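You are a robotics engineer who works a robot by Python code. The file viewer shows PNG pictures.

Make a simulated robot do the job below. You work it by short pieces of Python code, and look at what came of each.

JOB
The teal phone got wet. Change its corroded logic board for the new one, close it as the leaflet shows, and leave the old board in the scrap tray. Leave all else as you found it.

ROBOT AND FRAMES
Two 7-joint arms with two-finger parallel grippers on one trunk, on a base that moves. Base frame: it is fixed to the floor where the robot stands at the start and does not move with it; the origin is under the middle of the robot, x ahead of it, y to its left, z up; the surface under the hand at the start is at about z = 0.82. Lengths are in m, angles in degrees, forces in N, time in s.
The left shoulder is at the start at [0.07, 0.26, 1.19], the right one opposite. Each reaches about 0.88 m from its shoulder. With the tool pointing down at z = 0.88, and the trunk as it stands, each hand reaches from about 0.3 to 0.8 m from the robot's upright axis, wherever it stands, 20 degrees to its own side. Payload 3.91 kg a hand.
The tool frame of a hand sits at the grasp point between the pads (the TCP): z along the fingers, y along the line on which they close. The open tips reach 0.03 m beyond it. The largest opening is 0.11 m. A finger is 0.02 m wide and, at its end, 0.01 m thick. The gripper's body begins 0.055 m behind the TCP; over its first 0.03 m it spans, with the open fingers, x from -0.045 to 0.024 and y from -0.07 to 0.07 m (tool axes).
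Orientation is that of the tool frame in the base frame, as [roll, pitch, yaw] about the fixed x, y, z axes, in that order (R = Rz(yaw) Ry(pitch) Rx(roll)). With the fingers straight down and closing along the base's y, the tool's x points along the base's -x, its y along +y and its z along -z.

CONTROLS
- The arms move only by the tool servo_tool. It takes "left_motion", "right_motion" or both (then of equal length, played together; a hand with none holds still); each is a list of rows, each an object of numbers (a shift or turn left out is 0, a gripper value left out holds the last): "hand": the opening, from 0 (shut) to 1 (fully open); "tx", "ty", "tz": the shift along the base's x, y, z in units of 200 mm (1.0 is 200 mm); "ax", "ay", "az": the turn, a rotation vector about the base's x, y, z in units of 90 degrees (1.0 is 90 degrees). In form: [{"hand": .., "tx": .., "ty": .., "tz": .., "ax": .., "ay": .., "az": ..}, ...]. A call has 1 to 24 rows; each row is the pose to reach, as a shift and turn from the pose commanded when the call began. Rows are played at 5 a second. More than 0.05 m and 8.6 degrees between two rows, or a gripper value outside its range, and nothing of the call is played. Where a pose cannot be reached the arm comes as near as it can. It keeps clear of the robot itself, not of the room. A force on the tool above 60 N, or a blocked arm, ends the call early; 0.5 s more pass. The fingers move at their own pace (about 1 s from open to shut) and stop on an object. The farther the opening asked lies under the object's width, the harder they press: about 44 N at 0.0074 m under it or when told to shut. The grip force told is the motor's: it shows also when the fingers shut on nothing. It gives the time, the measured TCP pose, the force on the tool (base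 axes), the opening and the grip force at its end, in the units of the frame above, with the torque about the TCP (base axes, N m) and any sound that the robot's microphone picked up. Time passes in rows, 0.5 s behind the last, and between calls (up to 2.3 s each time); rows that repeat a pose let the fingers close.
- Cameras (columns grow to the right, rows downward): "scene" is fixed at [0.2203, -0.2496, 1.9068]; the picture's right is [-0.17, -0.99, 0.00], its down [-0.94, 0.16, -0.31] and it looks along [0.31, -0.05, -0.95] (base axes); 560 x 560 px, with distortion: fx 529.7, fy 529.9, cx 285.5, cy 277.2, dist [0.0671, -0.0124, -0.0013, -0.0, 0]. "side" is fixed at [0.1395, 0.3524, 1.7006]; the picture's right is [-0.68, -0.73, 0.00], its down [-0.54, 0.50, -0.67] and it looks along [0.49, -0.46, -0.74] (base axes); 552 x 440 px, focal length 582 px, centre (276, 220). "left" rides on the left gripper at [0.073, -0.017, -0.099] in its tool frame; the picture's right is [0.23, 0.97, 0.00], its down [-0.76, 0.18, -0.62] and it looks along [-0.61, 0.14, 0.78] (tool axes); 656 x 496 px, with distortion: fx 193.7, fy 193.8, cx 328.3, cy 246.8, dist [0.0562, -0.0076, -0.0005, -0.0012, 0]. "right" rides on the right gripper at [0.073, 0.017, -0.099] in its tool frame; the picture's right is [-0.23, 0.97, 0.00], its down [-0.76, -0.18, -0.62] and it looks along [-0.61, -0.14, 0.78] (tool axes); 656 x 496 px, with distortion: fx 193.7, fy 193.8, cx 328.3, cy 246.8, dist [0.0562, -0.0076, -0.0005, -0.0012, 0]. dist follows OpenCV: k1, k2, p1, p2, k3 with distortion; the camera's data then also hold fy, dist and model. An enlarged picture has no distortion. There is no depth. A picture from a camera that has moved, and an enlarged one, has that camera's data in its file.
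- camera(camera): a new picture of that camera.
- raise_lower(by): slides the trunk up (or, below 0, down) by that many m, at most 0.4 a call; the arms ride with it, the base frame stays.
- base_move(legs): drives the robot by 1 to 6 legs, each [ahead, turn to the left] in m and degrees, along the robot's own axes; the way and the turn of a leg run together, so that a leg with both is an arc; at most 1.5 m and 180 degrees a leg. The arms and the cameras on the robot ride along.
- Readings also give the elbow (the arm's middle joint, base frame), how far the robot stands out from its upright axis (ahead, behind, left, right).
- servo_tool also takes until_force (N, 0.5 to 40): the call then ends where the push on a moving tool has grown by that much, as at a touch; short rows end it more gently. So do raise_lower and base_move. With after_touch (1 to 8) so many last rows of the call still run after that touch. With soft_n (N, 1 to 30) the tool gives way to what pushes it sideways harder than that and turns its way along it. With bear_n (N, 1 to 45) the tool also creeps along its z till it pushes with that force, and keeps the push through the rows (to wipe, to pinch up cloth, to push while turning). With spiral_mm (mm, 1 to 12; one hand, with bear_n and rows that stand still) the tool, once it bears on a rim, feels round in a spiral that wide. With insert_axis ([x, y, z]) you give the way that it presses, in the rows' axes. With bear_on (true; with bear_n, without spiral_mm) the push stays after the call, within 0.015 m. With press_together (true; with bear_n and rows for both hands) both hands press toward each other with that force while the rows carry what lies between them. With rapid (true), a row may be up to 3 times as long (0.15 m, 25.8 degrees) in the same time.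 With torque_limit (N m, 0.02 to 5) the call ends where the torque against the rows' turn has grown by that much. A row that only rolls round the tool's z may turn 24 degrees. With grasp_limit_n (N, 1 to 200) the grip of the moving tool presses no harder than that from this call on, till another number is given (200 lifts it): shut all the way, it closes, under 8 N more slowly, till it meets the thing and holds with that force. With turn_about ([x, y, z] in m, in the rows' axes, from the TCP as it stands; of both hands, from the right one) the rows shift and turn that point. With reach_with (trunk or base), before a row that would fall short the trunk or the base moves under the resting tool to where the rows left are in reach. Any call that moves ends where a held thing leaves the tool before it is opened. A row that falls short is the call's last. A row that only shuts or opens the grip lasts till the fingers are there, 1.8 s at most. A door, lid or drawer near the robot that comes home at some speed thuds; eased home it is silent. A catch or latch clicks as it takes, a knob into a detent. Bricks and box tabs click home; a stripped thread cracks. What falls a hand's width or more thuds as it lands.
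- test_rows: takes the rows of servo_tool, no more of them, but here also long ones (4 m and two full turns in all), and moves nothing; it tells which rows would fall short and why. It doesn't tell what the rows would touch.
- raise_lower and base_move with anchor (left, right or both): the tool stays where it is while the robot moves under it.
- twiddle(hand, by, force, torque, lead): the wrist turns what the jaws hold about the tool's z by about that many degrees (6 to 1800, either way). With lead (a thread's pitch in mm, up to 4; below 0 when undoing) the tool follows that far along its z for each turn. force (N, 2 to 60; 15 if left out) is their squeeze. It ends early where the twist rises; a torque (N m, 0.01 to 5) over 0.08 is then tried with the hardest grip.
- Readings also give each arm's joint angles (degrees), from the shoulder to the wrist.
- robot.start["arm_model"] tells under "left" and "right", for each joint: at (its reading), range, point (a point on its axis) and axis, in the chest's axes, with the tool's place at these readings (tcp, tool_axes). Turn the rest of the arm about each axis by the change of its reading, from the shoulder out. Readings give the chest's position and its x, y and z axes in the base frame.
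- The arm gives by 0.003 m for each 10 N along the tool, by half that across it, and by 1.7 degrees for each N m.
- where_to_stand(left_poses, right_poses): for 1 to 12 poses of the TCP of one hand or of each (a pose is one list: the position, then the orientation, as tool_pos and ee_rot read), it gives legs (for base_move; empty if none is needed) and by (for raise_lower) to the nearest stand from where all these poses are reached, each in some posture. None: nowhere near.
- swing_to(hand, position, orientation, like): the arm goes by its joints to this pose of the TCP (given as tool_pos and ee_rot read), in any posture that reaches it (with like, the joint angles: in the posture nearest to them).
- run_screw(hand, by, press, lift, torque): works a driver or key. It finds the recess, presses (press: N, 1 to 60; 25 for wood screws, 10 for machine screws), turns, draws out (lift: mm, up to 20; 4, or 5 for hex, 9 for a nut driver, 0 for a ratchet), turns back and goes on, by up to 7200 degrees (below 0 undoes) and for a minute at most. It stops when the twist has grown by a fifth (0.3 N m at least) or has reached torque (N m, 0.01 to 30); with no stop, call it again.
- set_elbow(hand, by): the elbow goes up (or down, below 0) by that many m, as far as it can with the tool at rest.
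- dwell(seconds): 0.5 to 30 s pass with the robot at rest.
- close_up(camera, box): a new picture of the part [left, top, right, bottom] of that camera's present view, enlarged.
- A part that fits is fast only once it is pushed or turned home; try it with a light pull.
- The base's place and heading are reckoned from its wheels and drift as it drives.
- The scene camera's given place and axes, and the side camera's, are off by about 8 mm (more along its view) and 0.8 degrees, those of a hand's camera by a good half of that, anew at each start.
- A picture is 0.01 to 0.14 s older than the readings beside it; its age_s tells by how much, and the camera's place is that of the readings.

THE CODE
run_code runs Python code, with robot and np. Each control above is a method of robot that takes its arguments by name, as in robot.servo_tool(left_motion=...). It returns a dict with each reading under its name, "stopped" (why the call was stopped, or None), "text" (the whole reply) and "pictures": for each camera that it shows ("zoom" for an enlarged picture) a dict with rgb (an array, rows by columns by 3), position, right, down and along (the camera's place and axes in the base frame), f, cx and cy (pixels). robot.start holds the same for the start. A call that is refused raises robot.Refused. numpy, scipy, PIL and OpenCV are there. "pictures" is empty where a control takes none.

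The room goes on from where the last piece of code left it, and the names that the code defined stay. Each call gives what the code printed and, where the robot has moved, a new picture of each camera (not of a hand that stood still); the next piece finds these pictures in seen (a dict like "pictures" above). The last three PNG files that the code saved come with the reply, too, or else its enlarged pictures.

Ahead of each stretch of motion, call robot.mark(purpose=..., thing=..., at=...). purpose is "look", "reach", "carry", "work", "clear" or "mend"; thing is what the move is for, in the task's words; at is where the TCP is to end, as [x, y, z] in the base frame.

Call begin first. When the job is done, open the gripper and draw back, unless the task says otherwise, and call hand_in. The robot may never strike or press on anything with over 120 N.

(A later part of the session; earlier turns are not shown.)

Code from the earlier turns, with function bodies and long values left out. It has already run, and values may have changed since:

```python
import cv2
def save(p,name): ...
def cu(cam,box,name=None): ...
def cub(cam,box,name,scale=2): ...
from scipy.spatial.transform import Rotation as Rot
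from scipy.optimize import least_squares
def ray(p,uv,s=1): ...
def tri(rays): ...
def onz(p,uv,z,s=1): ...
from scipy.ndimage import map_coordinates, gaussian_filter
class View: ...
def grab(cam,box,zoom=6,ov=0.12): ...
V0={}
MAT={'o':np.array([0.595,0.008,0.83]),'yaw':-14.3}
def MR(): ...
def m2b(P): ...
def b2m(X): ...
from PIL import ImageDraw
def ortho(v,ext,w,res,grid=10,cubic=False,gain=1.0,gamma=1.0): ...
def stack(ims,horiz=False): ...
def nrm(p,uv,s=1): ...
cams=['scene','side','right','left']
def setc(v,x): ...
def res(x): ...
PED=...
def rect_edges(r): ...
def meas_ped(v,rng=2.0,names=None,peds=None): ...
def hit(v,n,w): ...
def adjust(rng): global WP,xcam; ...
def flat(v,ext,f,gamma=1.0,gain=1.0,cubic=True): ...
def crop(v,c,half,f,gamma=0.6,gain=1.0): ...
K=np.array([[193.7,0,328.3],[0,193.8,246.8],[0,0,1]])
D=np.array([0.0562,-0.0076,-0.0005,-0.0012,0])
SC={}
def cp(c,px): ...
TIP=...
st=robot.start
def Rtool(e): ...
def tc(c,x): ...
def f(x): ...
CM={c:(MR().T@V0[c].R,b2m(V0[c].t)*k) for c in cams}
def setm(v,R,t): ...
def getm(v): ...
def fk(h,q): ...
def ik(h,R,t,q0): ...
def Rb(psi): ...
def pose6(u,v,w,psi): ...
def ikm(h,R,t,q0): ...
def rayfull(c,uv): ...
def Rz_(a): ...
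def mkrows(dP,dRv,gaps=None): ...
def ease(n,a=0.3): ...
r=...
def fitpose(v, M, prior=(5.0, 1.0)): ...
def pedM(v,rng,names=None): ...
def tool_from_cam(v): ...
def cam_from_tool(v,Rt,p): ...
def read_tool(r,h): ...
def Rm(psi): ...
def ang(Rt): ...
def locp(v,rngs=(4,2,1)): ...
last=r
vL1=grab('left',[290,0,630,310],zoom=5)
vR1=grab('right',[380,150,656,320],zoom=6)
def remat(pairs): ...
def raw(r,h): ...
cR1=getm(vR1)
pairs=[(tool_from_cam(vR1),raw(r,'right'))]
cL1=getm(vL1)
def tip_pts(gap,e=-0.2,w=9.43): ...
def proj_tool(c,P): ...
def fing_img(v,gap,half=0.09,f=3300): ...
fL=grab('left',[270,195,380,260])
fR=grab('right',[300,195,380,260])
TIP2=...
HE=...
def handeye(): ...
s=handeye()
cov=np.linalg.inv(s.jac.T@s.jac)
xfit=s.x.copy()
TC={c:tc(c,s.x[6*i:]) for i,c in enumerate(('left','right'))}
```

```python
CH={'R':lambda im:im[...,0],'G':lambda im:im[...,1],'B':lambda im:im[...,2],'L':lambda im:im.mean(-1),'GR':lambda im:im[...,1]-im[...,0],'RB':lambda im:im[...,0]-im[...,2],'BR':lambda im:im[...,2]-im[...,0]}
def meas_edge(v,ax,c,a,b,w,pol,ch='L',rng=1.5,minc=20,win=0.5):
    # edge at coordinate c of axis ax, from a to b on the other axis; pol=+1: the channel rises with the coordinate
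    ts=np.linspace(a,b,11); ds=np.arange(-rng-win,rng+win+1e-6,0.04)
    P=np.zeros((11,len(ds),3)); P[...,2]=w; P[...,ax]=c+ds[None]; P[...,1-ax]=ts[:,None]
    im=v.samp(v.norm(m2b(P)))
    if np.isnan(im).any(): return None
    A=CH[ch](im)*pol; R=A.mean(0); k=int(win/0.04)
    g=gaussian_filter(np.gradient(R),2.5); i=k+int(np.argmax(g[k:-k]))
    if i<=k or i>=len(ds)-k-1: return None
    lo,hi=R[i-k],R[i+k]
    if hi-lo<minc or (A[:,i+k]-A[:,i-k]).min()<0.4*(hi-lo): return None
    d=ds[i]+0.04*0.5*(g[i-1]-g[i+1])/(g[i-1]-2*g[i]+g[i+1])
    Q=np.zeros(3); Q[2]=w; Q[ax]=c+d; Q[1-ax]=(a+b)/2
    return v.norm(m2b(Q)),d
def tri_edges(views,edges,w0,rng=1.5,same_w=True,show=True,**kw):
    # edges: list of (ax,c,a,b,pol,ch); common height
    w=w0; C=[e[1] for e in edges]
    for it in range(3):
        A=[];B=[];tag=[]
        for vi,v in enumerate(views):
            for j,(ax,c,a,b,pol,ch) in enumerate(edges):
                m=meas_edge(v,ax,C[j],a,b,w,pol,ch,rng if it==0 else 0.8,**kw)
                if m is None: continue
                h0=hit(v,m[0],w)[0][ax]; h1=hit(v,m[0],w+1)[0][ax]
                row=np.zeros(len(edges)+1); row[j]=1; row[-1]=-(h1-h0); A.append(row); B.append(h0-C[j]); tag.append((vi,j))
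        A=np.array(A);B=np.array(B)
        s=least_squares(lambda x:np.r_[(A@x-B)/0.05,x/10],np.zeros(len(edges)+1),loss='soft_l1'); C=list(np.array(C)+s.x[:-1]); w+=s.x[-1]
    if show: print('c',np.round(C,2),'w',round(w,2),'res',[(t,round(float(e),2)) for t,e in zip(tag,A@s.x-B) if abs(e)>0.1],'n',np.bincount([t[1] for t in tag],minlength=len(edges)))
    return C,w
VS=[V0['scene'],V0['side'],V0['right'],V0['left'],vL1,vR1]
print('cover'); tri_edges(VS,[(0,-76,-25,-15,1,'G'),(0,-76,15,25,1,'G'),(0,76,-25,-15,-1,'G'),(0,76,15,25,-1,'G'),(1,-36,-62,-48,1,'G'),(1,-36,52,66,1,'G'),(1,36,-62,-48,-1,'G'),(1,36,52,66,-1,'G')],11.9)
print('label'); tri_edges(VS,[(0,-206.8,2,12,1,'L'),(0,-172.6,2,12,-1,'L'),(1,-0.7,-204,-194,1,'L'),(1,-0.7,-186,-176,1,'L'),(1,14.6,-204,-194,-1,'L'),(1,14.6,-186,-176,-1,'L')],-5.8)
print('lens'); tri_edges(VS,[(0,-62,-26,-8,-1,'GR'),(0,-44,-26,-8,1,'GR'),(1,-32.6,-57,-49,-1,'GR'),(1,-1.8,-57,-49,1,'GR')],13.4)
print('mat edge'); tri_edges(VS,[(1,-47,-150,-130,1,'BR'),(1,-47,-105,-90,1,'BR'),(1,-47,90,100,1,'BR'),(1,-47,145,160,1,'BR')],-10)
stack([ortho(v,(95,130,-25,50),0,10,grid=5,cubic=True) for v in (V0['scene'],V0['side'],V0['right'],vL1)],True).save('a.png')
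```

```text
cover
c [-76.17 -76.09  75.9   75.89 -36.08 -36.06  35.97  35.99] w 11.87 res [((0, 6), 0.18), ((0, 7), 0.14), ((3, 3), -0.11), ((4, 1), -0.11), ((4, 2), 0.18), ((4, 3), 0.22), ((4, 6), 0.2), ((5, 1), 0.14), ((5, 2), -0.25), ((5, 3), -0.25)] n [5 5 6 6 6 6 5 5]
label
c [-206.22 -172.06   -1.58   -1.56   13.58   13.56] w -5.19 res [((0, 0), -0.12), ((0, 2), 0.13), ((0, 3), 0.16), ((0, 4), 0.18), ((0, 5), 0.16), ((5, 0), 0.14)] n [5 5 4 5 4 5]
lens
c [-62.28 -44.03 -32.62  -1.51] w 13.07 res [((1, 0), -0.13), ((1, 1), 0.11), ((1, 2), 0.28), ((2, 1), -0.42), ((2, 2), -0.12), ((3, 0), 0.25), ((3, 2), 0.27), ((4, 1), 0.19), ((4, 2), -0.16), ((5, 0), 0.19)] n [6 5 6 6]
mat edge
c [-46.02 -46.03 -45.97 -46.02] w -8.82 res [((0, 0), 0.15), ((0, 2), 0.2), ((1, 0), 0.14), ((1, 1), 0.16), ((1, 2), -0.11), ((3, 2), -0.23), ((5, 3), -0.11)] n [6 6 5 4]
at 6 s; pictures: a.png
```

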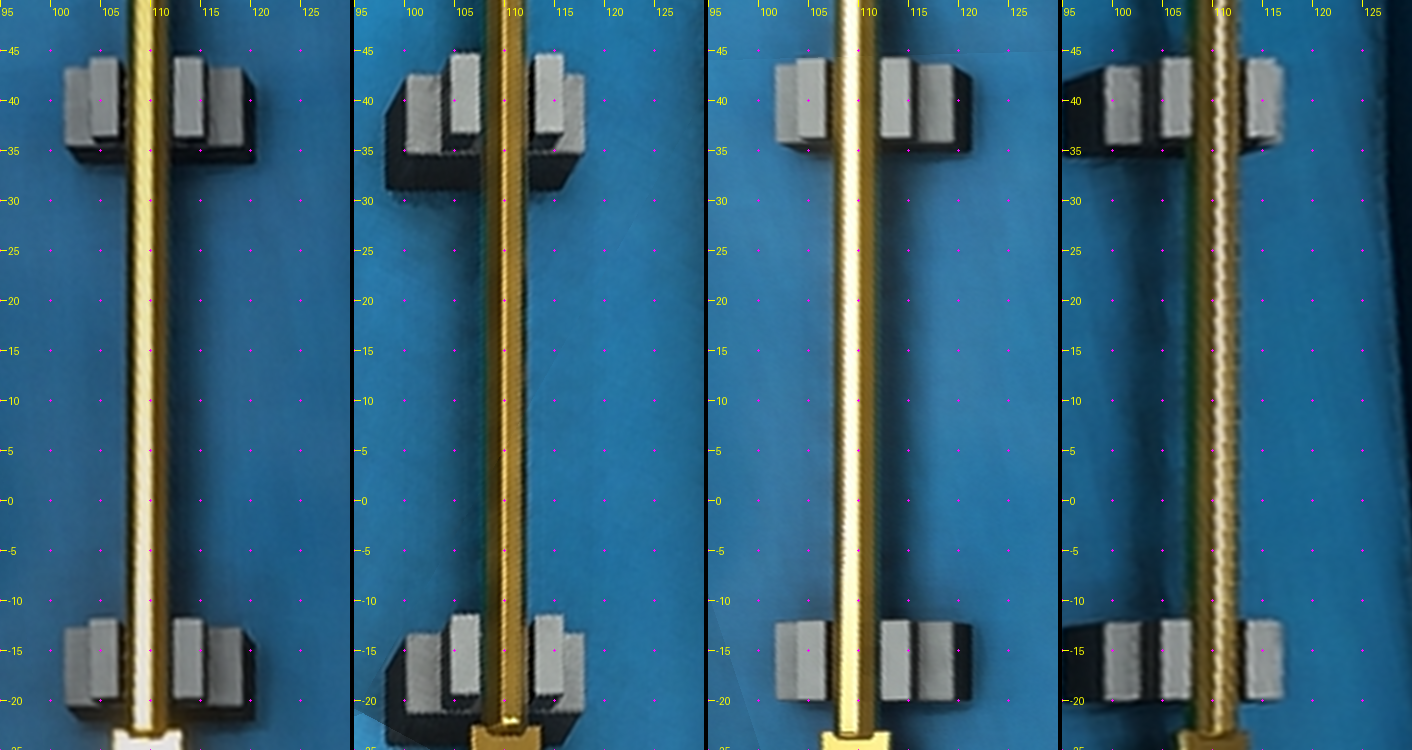

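```python
LM={'label':[(0,-206.2,2,11,-5.2,1,'L'),(0,-172.06,2,11,-5.2,-1,'L'),(1,-1.57,-204,-194,-5.2,1,'L'),(1,-1.57,-186,-176,-5.2,1,'L'),(1,13.57,-204,-194,-5.2,-1,'L'),(1,13.57,-186,-176,-5.2,-1,'L')],
'mat':[(1,-46.02,a,a+15,-8.82,1,'BR') for a in (-240,-200,-160,-125,-105,88,120,145)],
'cover':[(0,-76.12,a,a+10,11.87,1,'G') for a in (-25,-5,15)]+[(0,75.9,a,a+10,11.87,-1,'G') for a in (-25,-5,15)]+[(1,-36.07,a,a+12,11.87,1,'G') for a in (-66,-40,25,52)]+[(1,35.98,a,a+12,11.87,-1,'G') for a in (-66,-36,-6,25,52)]}
FREE=set(PED)
from scipy.spatial import ConvexHull
GAP={'left':45.,'right':2.}
def hidden(c,n,gap=None):
    gap=GAP[c] if gap is None else gap; n=np.atleast_2d(n); out=np.zeros(len(n),bool)
    boxes=[[(x,y,z) for x in (-45,24.5) for y in (-58,58) for z in (-85,-55)]]
    for sy in (-1,1):
        boxes.append([(x,sy*(gap/2+y),z) for x in (-11.5,11.5) for y in (-0.5,12) for z in (0,31)])
        boxes.append([(x,sy*(gap/2+y),z) for x in (-12,12) for y in (-0.5,19) for z in (-55,5)])
    for b in boxes:
        H=ConvexHull(proj_tool(c,b)); out|=((n@H.equations[:,:2].T+H.equations[:,2])<0.005).all(1)
    return out|(n[:,1]>0.42)
def topx(n):
    n=np.atleast_2d(n); return cv2.projectPoints(np.c_[n,np.ones(len(n))],np.zeros(3),np.zeros(3),K,D)[0][:,0]
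def inview(v,P):
    c=(m2b(P)-v.t)@v.R; n=c[:,:2]/np.maximum(c[:,2:],1e-3); ok=(c[:,2]>0.02)&(np.linalg.norm(n,axis=1)<1.9)
    px=topx(n); ok&=(px[:,0]>6)&(px[:,0]<650)&(px[:,1]>6)&(px[:,1]<490)
    return ok&~hidden(v.cam,n),px
class Pose(View):
    def __init__(s,cam): s.cam=cam
def lm_pts(groups):
    P=[[(PED[k][0]+PED[k][1])/2+du*(PED[k][1]-PED[k][0]),(PED[k][2]+PED[k][3])/2+dv*(PED[k][3]-PED[k][2]),0] for k in FREE for du,dv in ((.5,0),(-.5,0),(0,.5),(0,-.5))]
    for g in groups:
        for ax,c,a,b,w,pol,ch in LM[g]:
            q=[0,0,w]; q[ax]=c; q[1-ax]=(a+b)/2; P.append(q)
    return np.array(P,float)
def tiles_for(c,px,zoom):
    W,H=656/zoom,496/zoom; px=px.copy(); T=[]
    while len(px):
        best=None
        for p in px[np.argsort(px[:,0])[:1]]:
            for fy in np.linspace(0.12,0.88,7):
                x=np.clip(p[0]-0.14*W,0,656-W); y=np.clip(p[1]-fy*H,0,496-H)
                m=(px[:,0]>x+0.1*W*(x>0))&(px[:,0]<x+W-0.1*W*(x<656-W))&(px[:,1]>y+0.1*H*(y>0))&(px[:,1]<y+H-0.1*H)
                if best is None or m.sum()>best[0].sum(): best=(m,x,y)
        m,x,y=best
        if not m.any(): px=np.delete(px,np.argmin(px[:,0]),0); continue
        p=dict(robot.close_up(camera=c,box=[int(x),int(y),int(x+W),int(y+H)])['pictures']['zoom']); p['rgb']=np.asarray(p['rgb']).astype(np.uint8); T.append(p); px=px[~m]
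    return T
GROUPS=['label','mat','cover']
def allM(v,rng,groups):
    M=pedM(v,max(rng,1.0),FREE)
    for g in groups:
        for ax,c,a,b,w,pol,ch in LM[g]:
            m=meas_edge(v,ax,c,a,b,w,pol,ch,rng)
            if m is None: continue
            P=np.zeros(3);P[ax]=c;P[2]=w;nn=np.zeros(2);nn[ax]=1;M.append((m[0],P,nn,0.12 if g=='mat' else 0.07,g))
    return [m for m in M if not hidden(v.cam,m[0])[0]]
EST={'left':tool_from_cam(vL1),'right':tool_from_cam(vR1)}
def tipof(T): return T[1]+30*T[0][:,2]
def show_pose(T): return 'tip %s tilt(u,v) %s psi %.2f'%(np.round(tipof(T),2),np.round(ang(T[0])[:2],2),ang(T[0])[2])
LOG=[]
def locate(h='left',groups=None,init=None,rngs=(2.5,1.2,0.6),upd=True,quiet=False,centre=True):
    groups=GROUPS if groups is None else groups
    T=init or EST[h]; q=Pose(h); cam_from_tool(q,*T)
    P=lm_pts(groups); ok,px=inview(q,P); ok&=np.linalg.norm(P[:,:2]-T[1][:2],axis=1)<(260 if h=='left' else 900)
    tiles=tiles_for(h,px[ok],3.5 if h=='left' else 6)
    if centre and h=='left':
        c=topx(proj_tool(h,[0,0,30]))[0]; tiles+=grab(h,[c[0]-54,c[1]-45,c[0]+55,c[1]+37]).tiles[:1]
    v=View(h,tiles); cam_from_tool(v,*T)
    for g in rngs:
        M=allM(v,g,groups); e,s=fitpose(v,M,prior=(3.,0.5))
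    Tn=tool_from_cam(v); v.T=Tn
    if not quiet:
        from collections import Counter
        print('seen:',show_pose(Tn),'| off est',np.round(tipof(Tn)-tipof(T),2),'| n',len(M),'med %.3f'%np.median(abs(e)),'bad',int((abs(e)>0.25).sum()),'| reading tip',np.round(tipof(read_tool(last,h)),1))
    if upd: EST[h]=Tn; LOG.append((h,getm(v),raw(last,h)))
    return v
def poly(pts,rad=25,N=400):
    pts=[np.array(p,float) for p in pts]; pts=[p for i,p in enumerate(pts) if i==0 or np.linalg.norm(p-pts[i-1])>1e-6]
    if len(pts)==1: return np.array(pts*2)
    out=[pts[0]]
    for i in range(1,len(pts)-1):
        a,b,c=pts[i-1],pts[i],pts[i+1]; la,lc=np.linalg.norm(a-b),np.linalg.norm(c-b)
        ra=min(rad,la*(0.7 if i==1 else 0.5)); rc=min(rad,lc*(0.7 if i==len(pts)-2 else 0.5))
        A=b+(a-b)/la*ra; C=b+(c-b)/lc*rc
        out+=[(1-t)**2*A+2*t*(1-t)*b+t*t*C for t in np.linspace(0,1,12)]
    return np.array(out+[pts[-1]])
def plan(h,pts,psi=None,gap=None,n=None,R=None,rad=25,turn=(0,1),gwin=(0,1),hold=0,vmax=32):
    R0,p0=EST[h]; t0=tipof(EST[h]); C=poly([t0]+list(pts),rad); L=np.r_[0,np.cumsum(np.linalg.norm(np.diff(C,axis=0),axis=1))]
    R1=R if R is not None else (Rm(psi) if psi is not None else R0); rv=Rot.from_matrix(R1@R0.T).as_rotvec()
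    if n is None: n=int(np.clip(np.ceil(max(L[-1]/vmax/0.7,1.2*np.sqrt(L[-1])*0.8,np.degrees(np.linalg.norm(rv))/7.5/0.7/(turn[1]-turn[0]))),2,24-hold))
    s=ease(n); tips=np.stack([np.interp(s*L[-1],L,C[:,i]) for i in range(3)],1) if L[-1]>0 else np.tile(t0,(n,1))
    sr=np.clip((s-turn[0])/(turn[1]-turn[0]),0,1); sg=np.clip((s-gwin[0])/(gwin[1]-gwin[0]),0,1)
    Rs=[Rot.from_rotvec(rv*a).as_matrix()@R0 for a in sr]; ps=np.array([t-30*Q[:,2] for t,Q in zip(tips,Rs)])
    rows=mkrows((ps-p0)@MR().T/1000,sr[:,None]*(MR()@rv),None if gap is None else GAP[h]+(gap-GAP[h])*sg)
    return rows+[dict(rows[-1]) for _ in range(hold)],(Rs[-1],ps[-1])
def brief(r,h='left'):
    extra=[l for l in r['text'].split('\n') if not l.startswith(('time_s','left_','right_','trunk travel','robot x','stands out','chest','left joints','right joints','at '))]
    F=MR().T@np.array(r[h+'_wrist_force']); print('t %.1f'%r['time_s'],'F(u,v,w)',np.round(F,1),'T',np.round(MR().T@np.array(r[h+'_ft_torque']),2),'gap %.1f'%(r[h+'_finger_gap']*1000),'grip',r[h+'_gripper_force'],'rd',np.round(tipof(read_tool(r,h)),1),'stop:',r['stopped'],extra)
def go(pts,psi=None,gap=None,h='left',opts=None,**kw):
    global last
    rows,T=plan(h,pts,psi,gap,**kw)
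    r=robot.servo_tool(**{h+'_motion':rows},**(opts or {})); last=r; brief(r,h); GAP[h]=r[h+'_finger_gap']*1000
    EST[h]=read_tool(r,h) if r['stopped'] else T
    return r
def mark(p,thing,tip): robot.mark(purpose=p,thing=thing,at=[round(float(x),4) for x in m2b(np.array(tip,float)+[0,0,30])])
LENS=np.array([-53.1,-17.05])
mark('reach','lens cover',[*LENS,12.1])
go([[*LENS,19]],psi=-90,gap=39)
v=locate()
flat(v,(-0.35,0.3,-0.4,0.05),1700,gamma=0.8).save('a.png')
```

```text
t 8.8 F(u,v,w) [0.2 1.1 0.1] T [ 0.03 -0.    0.03] gap 39.1 grip 0.0 rd [-52.2 -16.3  19.1] stop: None []
seen: tip [-52.37 -16.11  18.83] tilt(u,v) [-0.15  0.3 ] psi -90.16 | off est [ 0.73  0.94 -0.17] | n 55 med 0.025 bad 0 | reading tip [-52.2 -16.3  19.1]
at 9 s; pictures: scene, left, side, a.png
```

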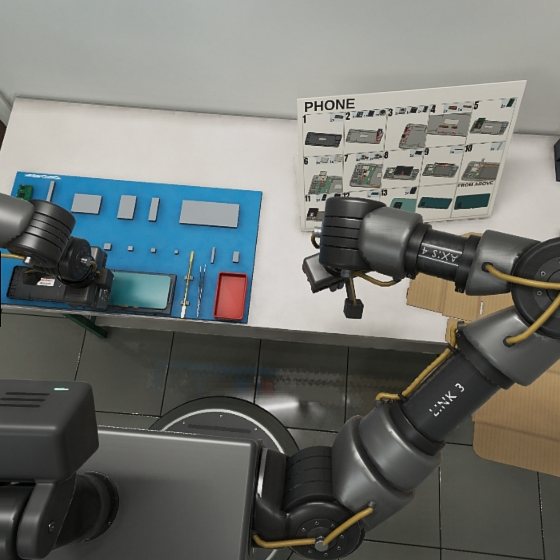

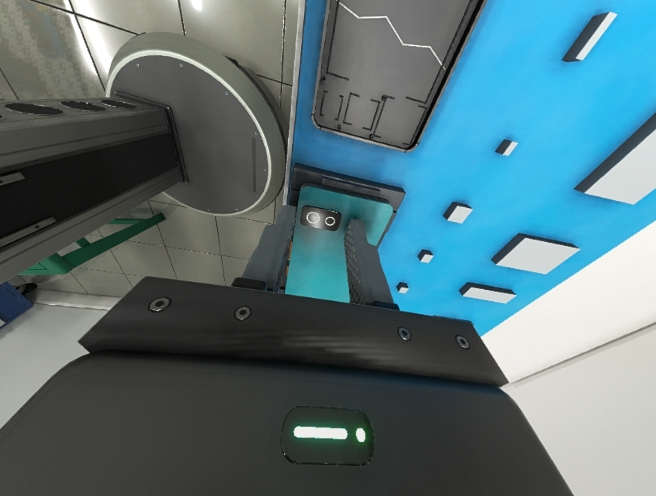

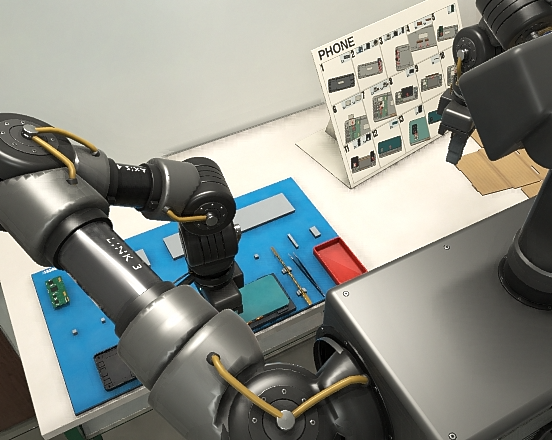

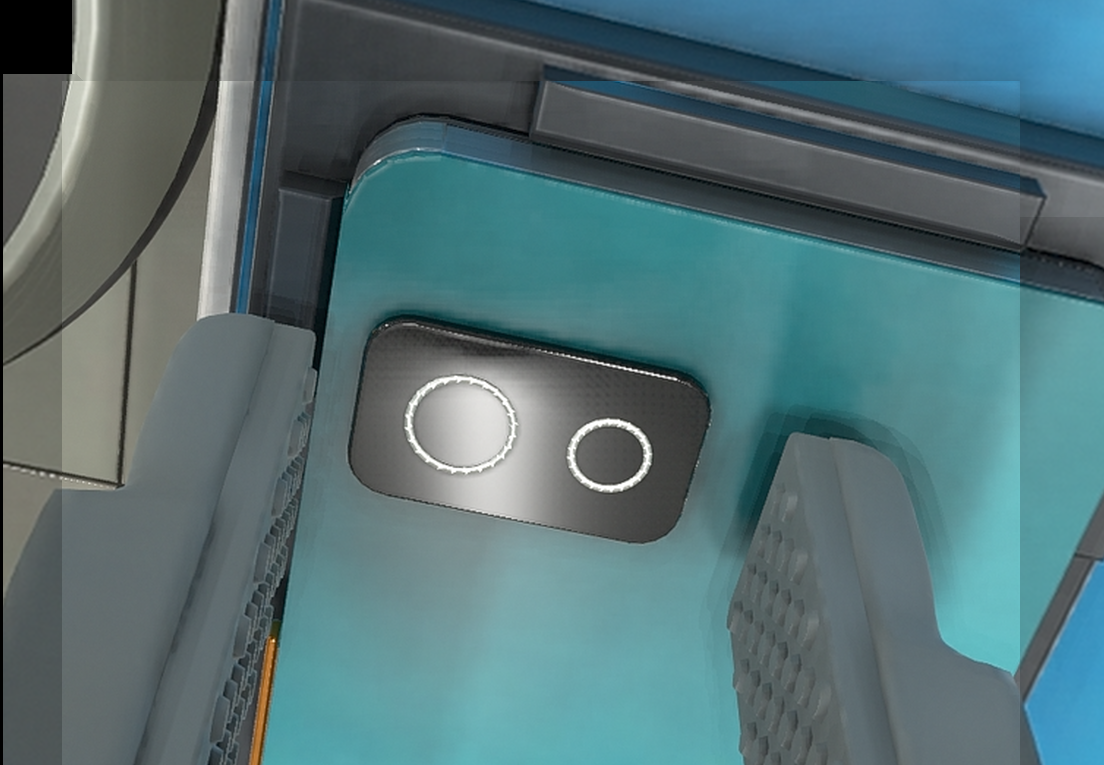

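```python
go([[*LENS,13.5],[*LENS,11.4]],psi=-90,gap=36,n=5,hold=2,opts=dict(until_force=4))
v=locate()
flat(v,(-0.35,0.3,-0.4,0.05),1400,gamma=0.8).save('a.png')
```

```text
t 10.6 F(u,v,w) [-0.6 -0.5  1.2] T [ 0.02 -0.03  0.  ] gap 35.9 grip 0.1 rd [-53.4 -17.4  11.9] stop: stopped in row 6 (left hand): the force on the tool changed by as much as was asked; the commanded pose now lies on the row's line, as far along as the tool got ["stopped in row 6 (left hand): the force on the tool changed by as much as was asked; the commanded pose now lies on the row's line, as far along as the tool got"]
seen: tip [-53.82 -17.07  12.24] tilt(u,v) [-0.08 -0.24] psi -89.68 | off est [-0.42  0.29  0.34] | n 54 med 0.033 bad 0 | reading tip [-53.4 -17.4  11.9]
at 11 s; pictures: scene, left, side, a.png
```

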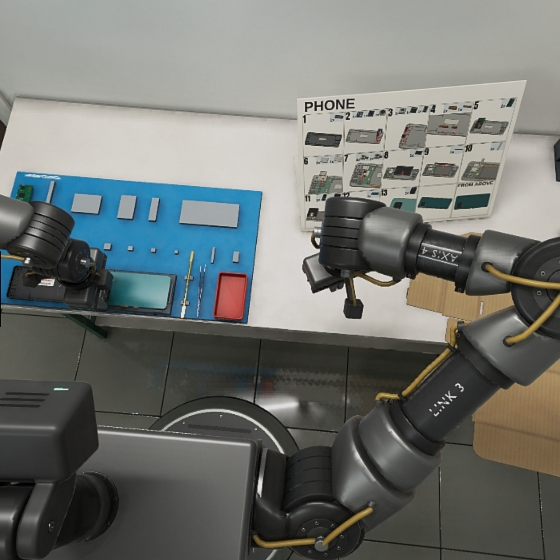

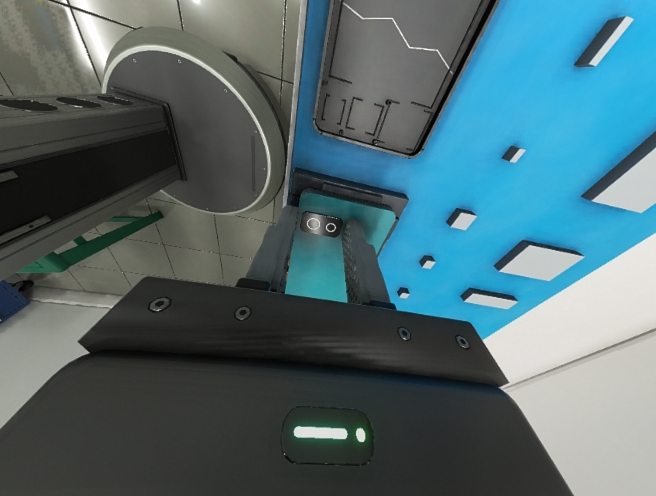

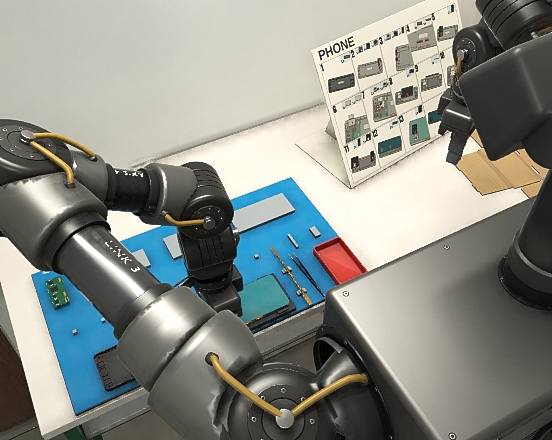

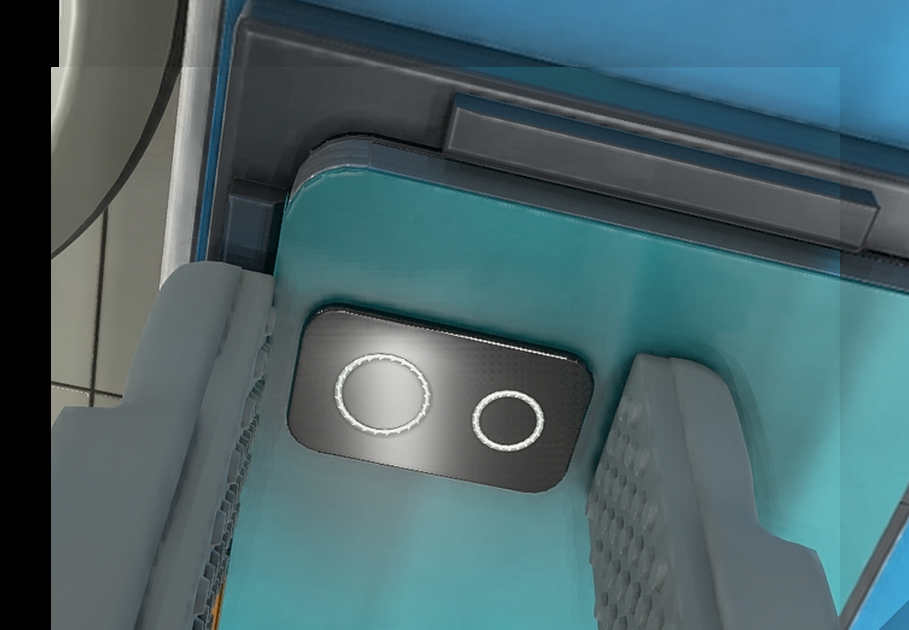

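```python
def grip(lim,h='left',gap=0,n=1):
    global last
    r=robot.servo_tool(**{h+'_motion':[{'hand':gap/110.}]*n},grasp_limit_n=lim); last=r; brief(r,h); GAP[h]=r[h+'_finger_gap']*1000; return r
def rel(d,**kw): return go([tipof(EST['left'])+np.array(d,float)],**kw)
def near(v,ext=(-0.35,0.3,-0.4,0.05),f=1300,gamma=0.8): return flat(v,ext,f,gamma=gamma)
grip(20)
mark('work','lens cover',[*LENS,16])
rel([0,0,3.5],n=5,hold=2)
v=locate()
near(v).save('a.png')
```

```text
t 11.6 F(u,v,w) [-0.7 -0.6  0.2] T [-0.01 -0.   -0.01] gap 30.1 grip 21.2 rd [-53.4 -17.1  12. ] stop: None []
t 13.0 F(u,v,w) [-0.5 -0.2 -1.2] T [ 0.    0.   -0.03] gap 30.1 grip 21.0 rd [-54.1 -17.   15.3] stop: None []
seen: tip [-53.72 -16.53  15.6 ] tilt(u,v) [-0.09 -0.22] psi -89.75 | off est [ 0.09  0.54 -0.14] | n 52 med 0.024 bad 0 | reading tip [-54.1 -17.   15.3]
at 13 s; pictures: scene, left, side, a.png
```

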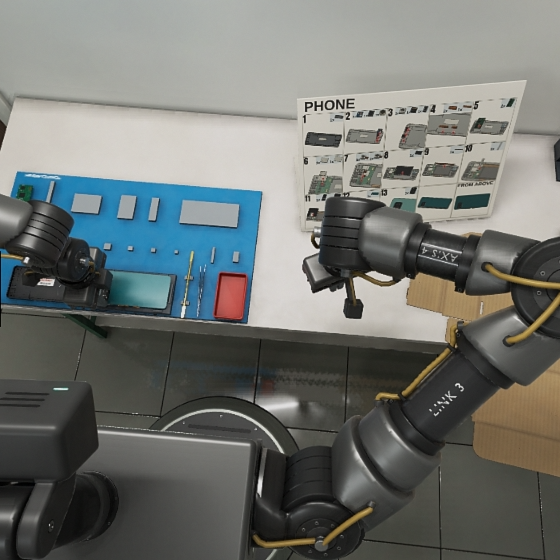

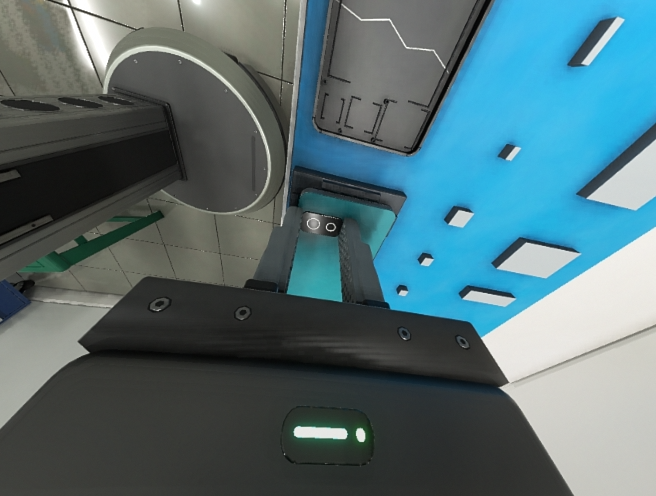

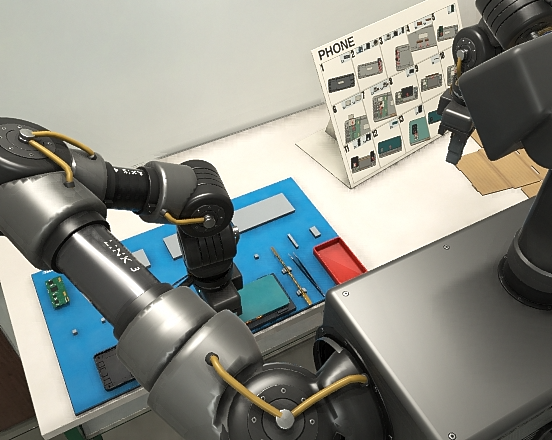

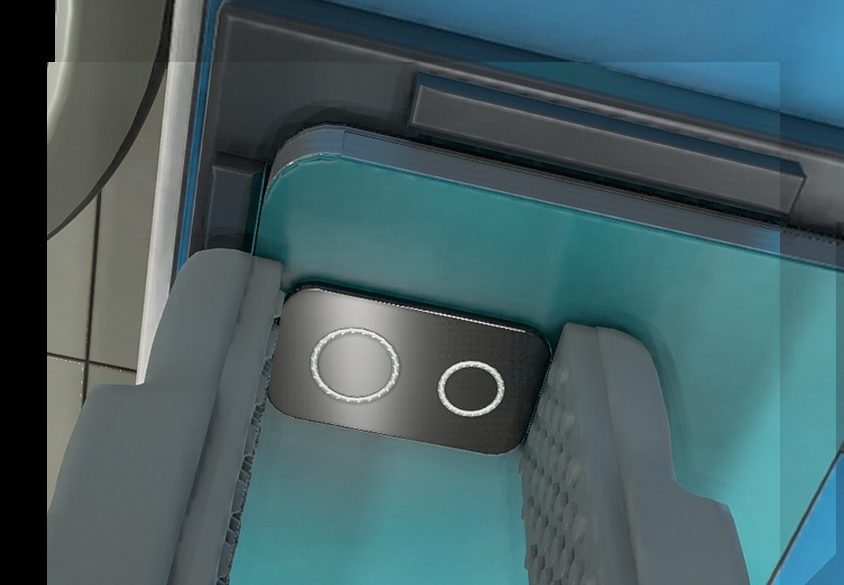

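```python
vr=grab('right',[480,165,640,255]); setm(vr,*cR1)
I=flat(vr,(0.85,1.55,-0.42,0.08),1700,gamma=0.7); I0=flat(vR1,(0.85,1.55,-0.42,0.08),1700,gamma=0.7)
stack([I0.crop((0,150,1190,750)),I.crop((0,150,1190,750))]).save('a.png')
for e in LM['cover']:
    m=meas_edge(v,*e[:5],e[5],e[6],rng=3.5); print(e[:4],None if m is None else round(m[1],2))
```

```text
(0, -76.12, -25, -15) None
(0, -76.12, -5, 5) None
(0, -76.12, 15, 25) None
(0, 75.9, -25, -15) None
(0, 75.9, -5, 5) None
(0, 75.9, 15, 25) None
(1, -36.07, -66, -54) None
(1, -36.07, -40, -28) None
(1, -36.07, 25, 37) None
(1, -36.07, 52, 64) None
(1, 35.98, -66, -54) 1.8
(1, 35.98, -36, -24) None
(1, 35.98, -6, 6) None
(1, 35.98, 25, 37) None
(1, 35.98, 52, 64) None
at 13 s; pictures: a.png
```

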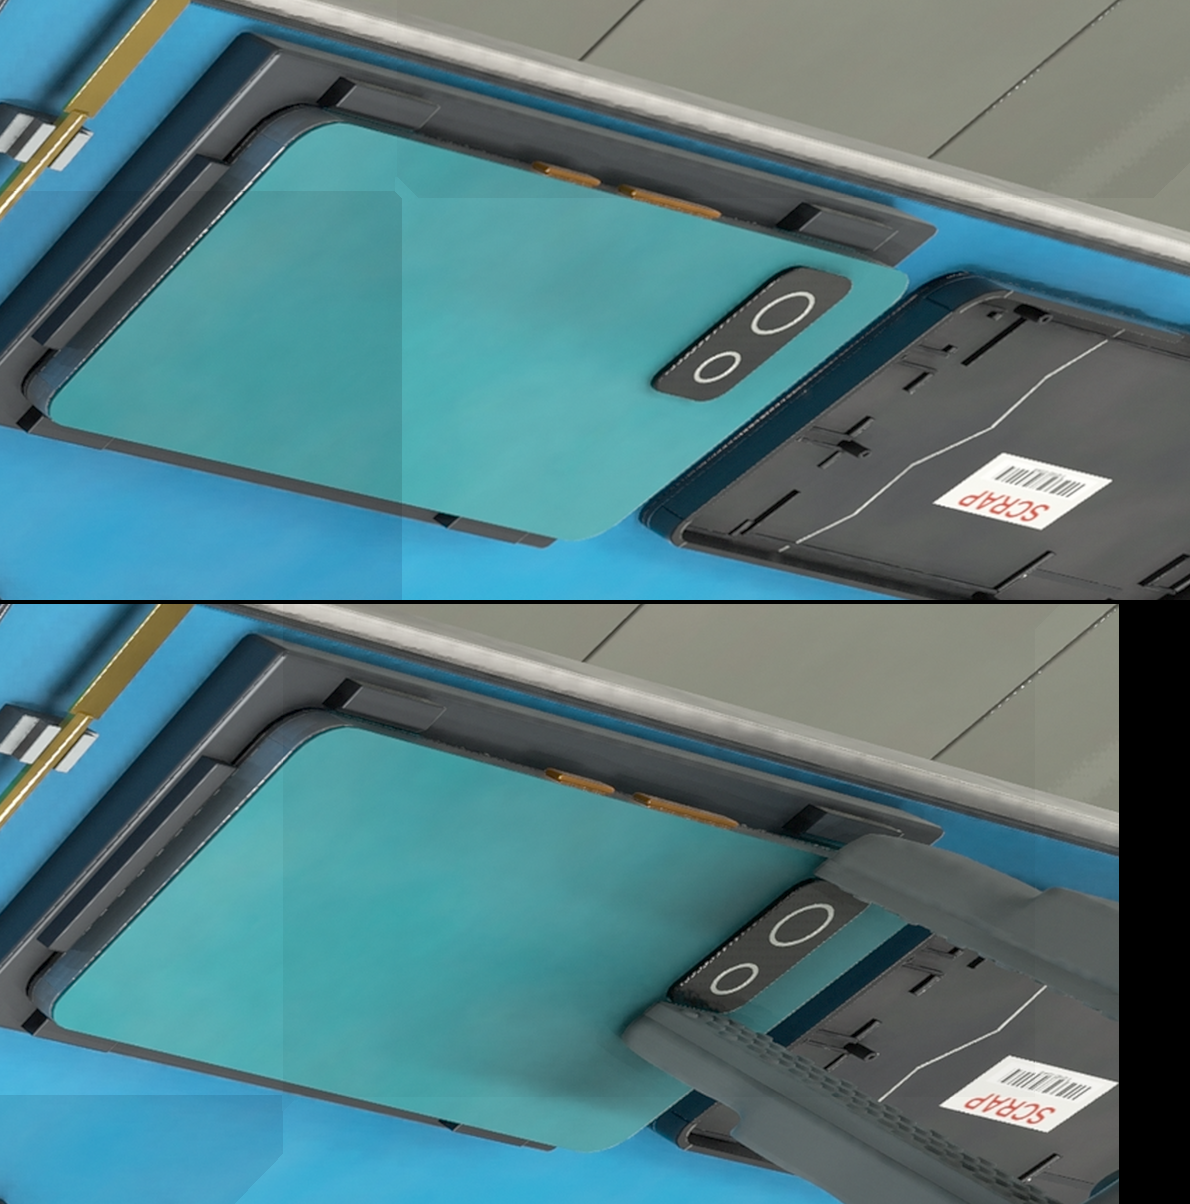

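```python
def Rtilt(psi,th): return Rot.from_euler('y',th,degrees=True).as_matrix()@Rm(psi)
EST['right']=read_tool(last,'right')
rows,T=plan('right',[[200,0,130],[97,0,17]],R=Rtilt(90,35),rad=80)
print(len(rows),robot.test_rows(right_motion=rows)['text'])
ch=np.array(last['chest position']); CA=np.array(last['chest axes']).T
if abs(CA[0,1]+0.265)>0.1 and abs(CA[1,0]+0.265)>0.1: print('check axes')
CA=Rz_(-15.38)
q,e=ik('right',CA.T@MR()@T[0],CA.T@(m2b(T[1])-ch),np.array(last['right_joint angles'])); print(q,e)
print('fence R'); tri_edges([V0['scene'],V0['right'],vR1,V0['side']],[(0,81.6,-15,15,-1,'L'),(1,-22,77.5,80.5,1,'L')],4,minc=6)
print('fence L'); tri_edges([V0['left'],vL1,v,V0['side']],[(0,-81.6,-15,15,1,'L'),(0,-76.6,-15,15,-1,'L')],4,minc=6)
stack([ortho(x,(66,92,-30,30),4,12,grid=2,cubic=True,gamma=0.6) for x in (V0['scene'],V0['side'],V0['right'],vR1)],True).save('a.png')
```

```text
19 every row is in reach
[  93.8317   16.1316 -116.6038  115.9856  -29.937   -10.273    91.5771] 0.0028729321925687573
fence R
c [ 81.58 -21.84] w 5.69 res [((0, 1), 0.11)] n [3 3]
fence L
c [-81.85 -77.72] w 5.91 res [((0, 1), -0.1)] n [4 4]
at 13 s; pictures: scene, side, a.png
```

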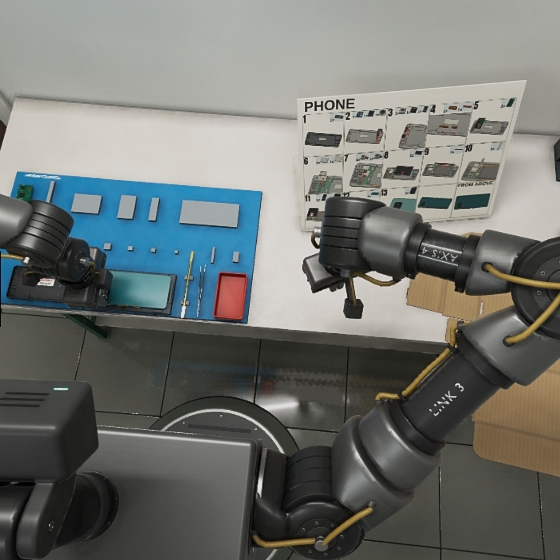

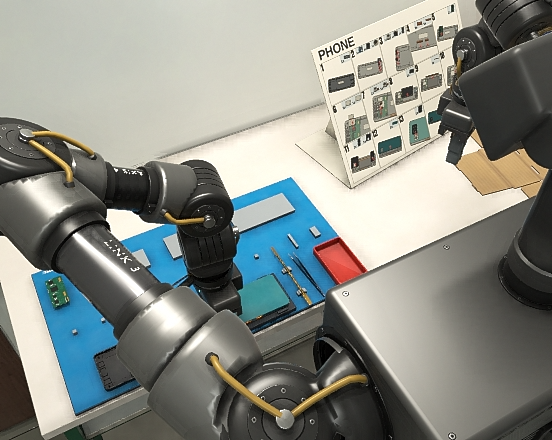

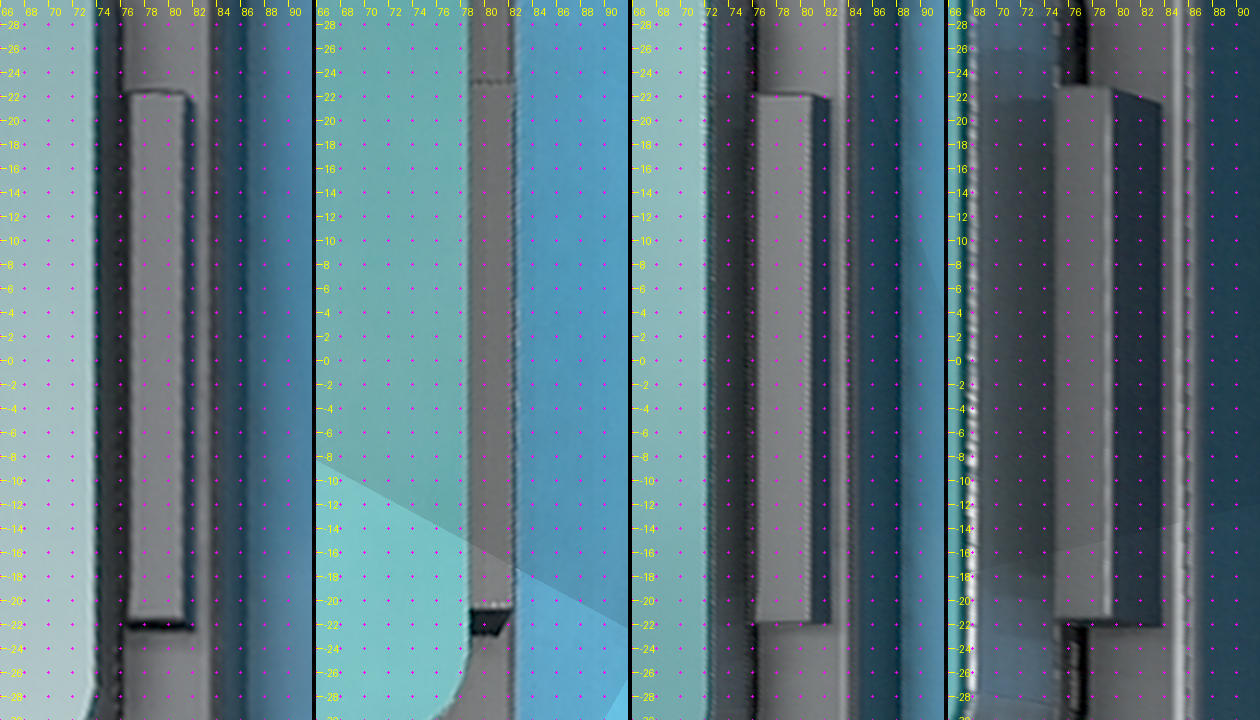

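```python
def go2(L,Rr,opts=None):
    global last
    (rl,TL),(rr,TR)=L,Rr; n=max(len(rl),len(rr))
    rl=rl+[dict(rl[-1]) for _ in range(n-len(rl))]; rr=rr+[dict(rr[-1]) for _ in range(n-len(rr))]
    r=robot.servo_tool(left_motion=rl,right_motion=rr,**(opts or {})); last=r
    for h,T in (('left',TL),('right',TR)):
        brief(r,h); GAP[h]=r[h+'_finger_gap']*1000; EST[h]=read_tool(r,h) if r['stopped'] else T
    return r
GROUPS=['label','mat']
mark('reach','frame of the phone, to hold it in the jig',[83,0,3])
go2(plan('left',[[-55.1,-17.0,12.3]],n=4),plan('right',[[200,0,130],[93,0,16]],R=Rtilt(90,35),rad=80,gap=48))
vr=locate('right'); v=locate()
flat(vr,(-0.45,0.5,-0.45,0.2),1200,gamma=0.7).save('a.png')
```

```text
t 17.3 F(u,v,w) [-0.8  0.8 -0.6] T [ 0.   -0.01  0.02] gap 30.1 grip 21.4 rd [-55.3 -16.5  11.8] stop: None []
t 17.3 F(u,v,w) [ 0.4  0.3 -0.5] T [-0.    0.01 -0.01] gap 48.3 grip 0.1 rd [93.6 -1.8 14. ] stop: None []
seen: tip [92.99 -1.21 15.87] tilt(u,v) [-0.12 34.98] psi 90.14 | off est [-0.01 -1.21 -0.13] | n 1 med 0.000 bad 0 | reading tip [93.6 -1.8 14. ]
seen: tip [-55.22 -17.47  12.26] tilt(u,v) [-0.06 -0.2 ] psi -89.70 | off est [-0.12 -0.47 -0.04] | n 52 med 0.026 bad 0 | reading tip [-55.3 -16.5  11.8]
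at 17 s; pictures: scene, right, left, side, a.png
```

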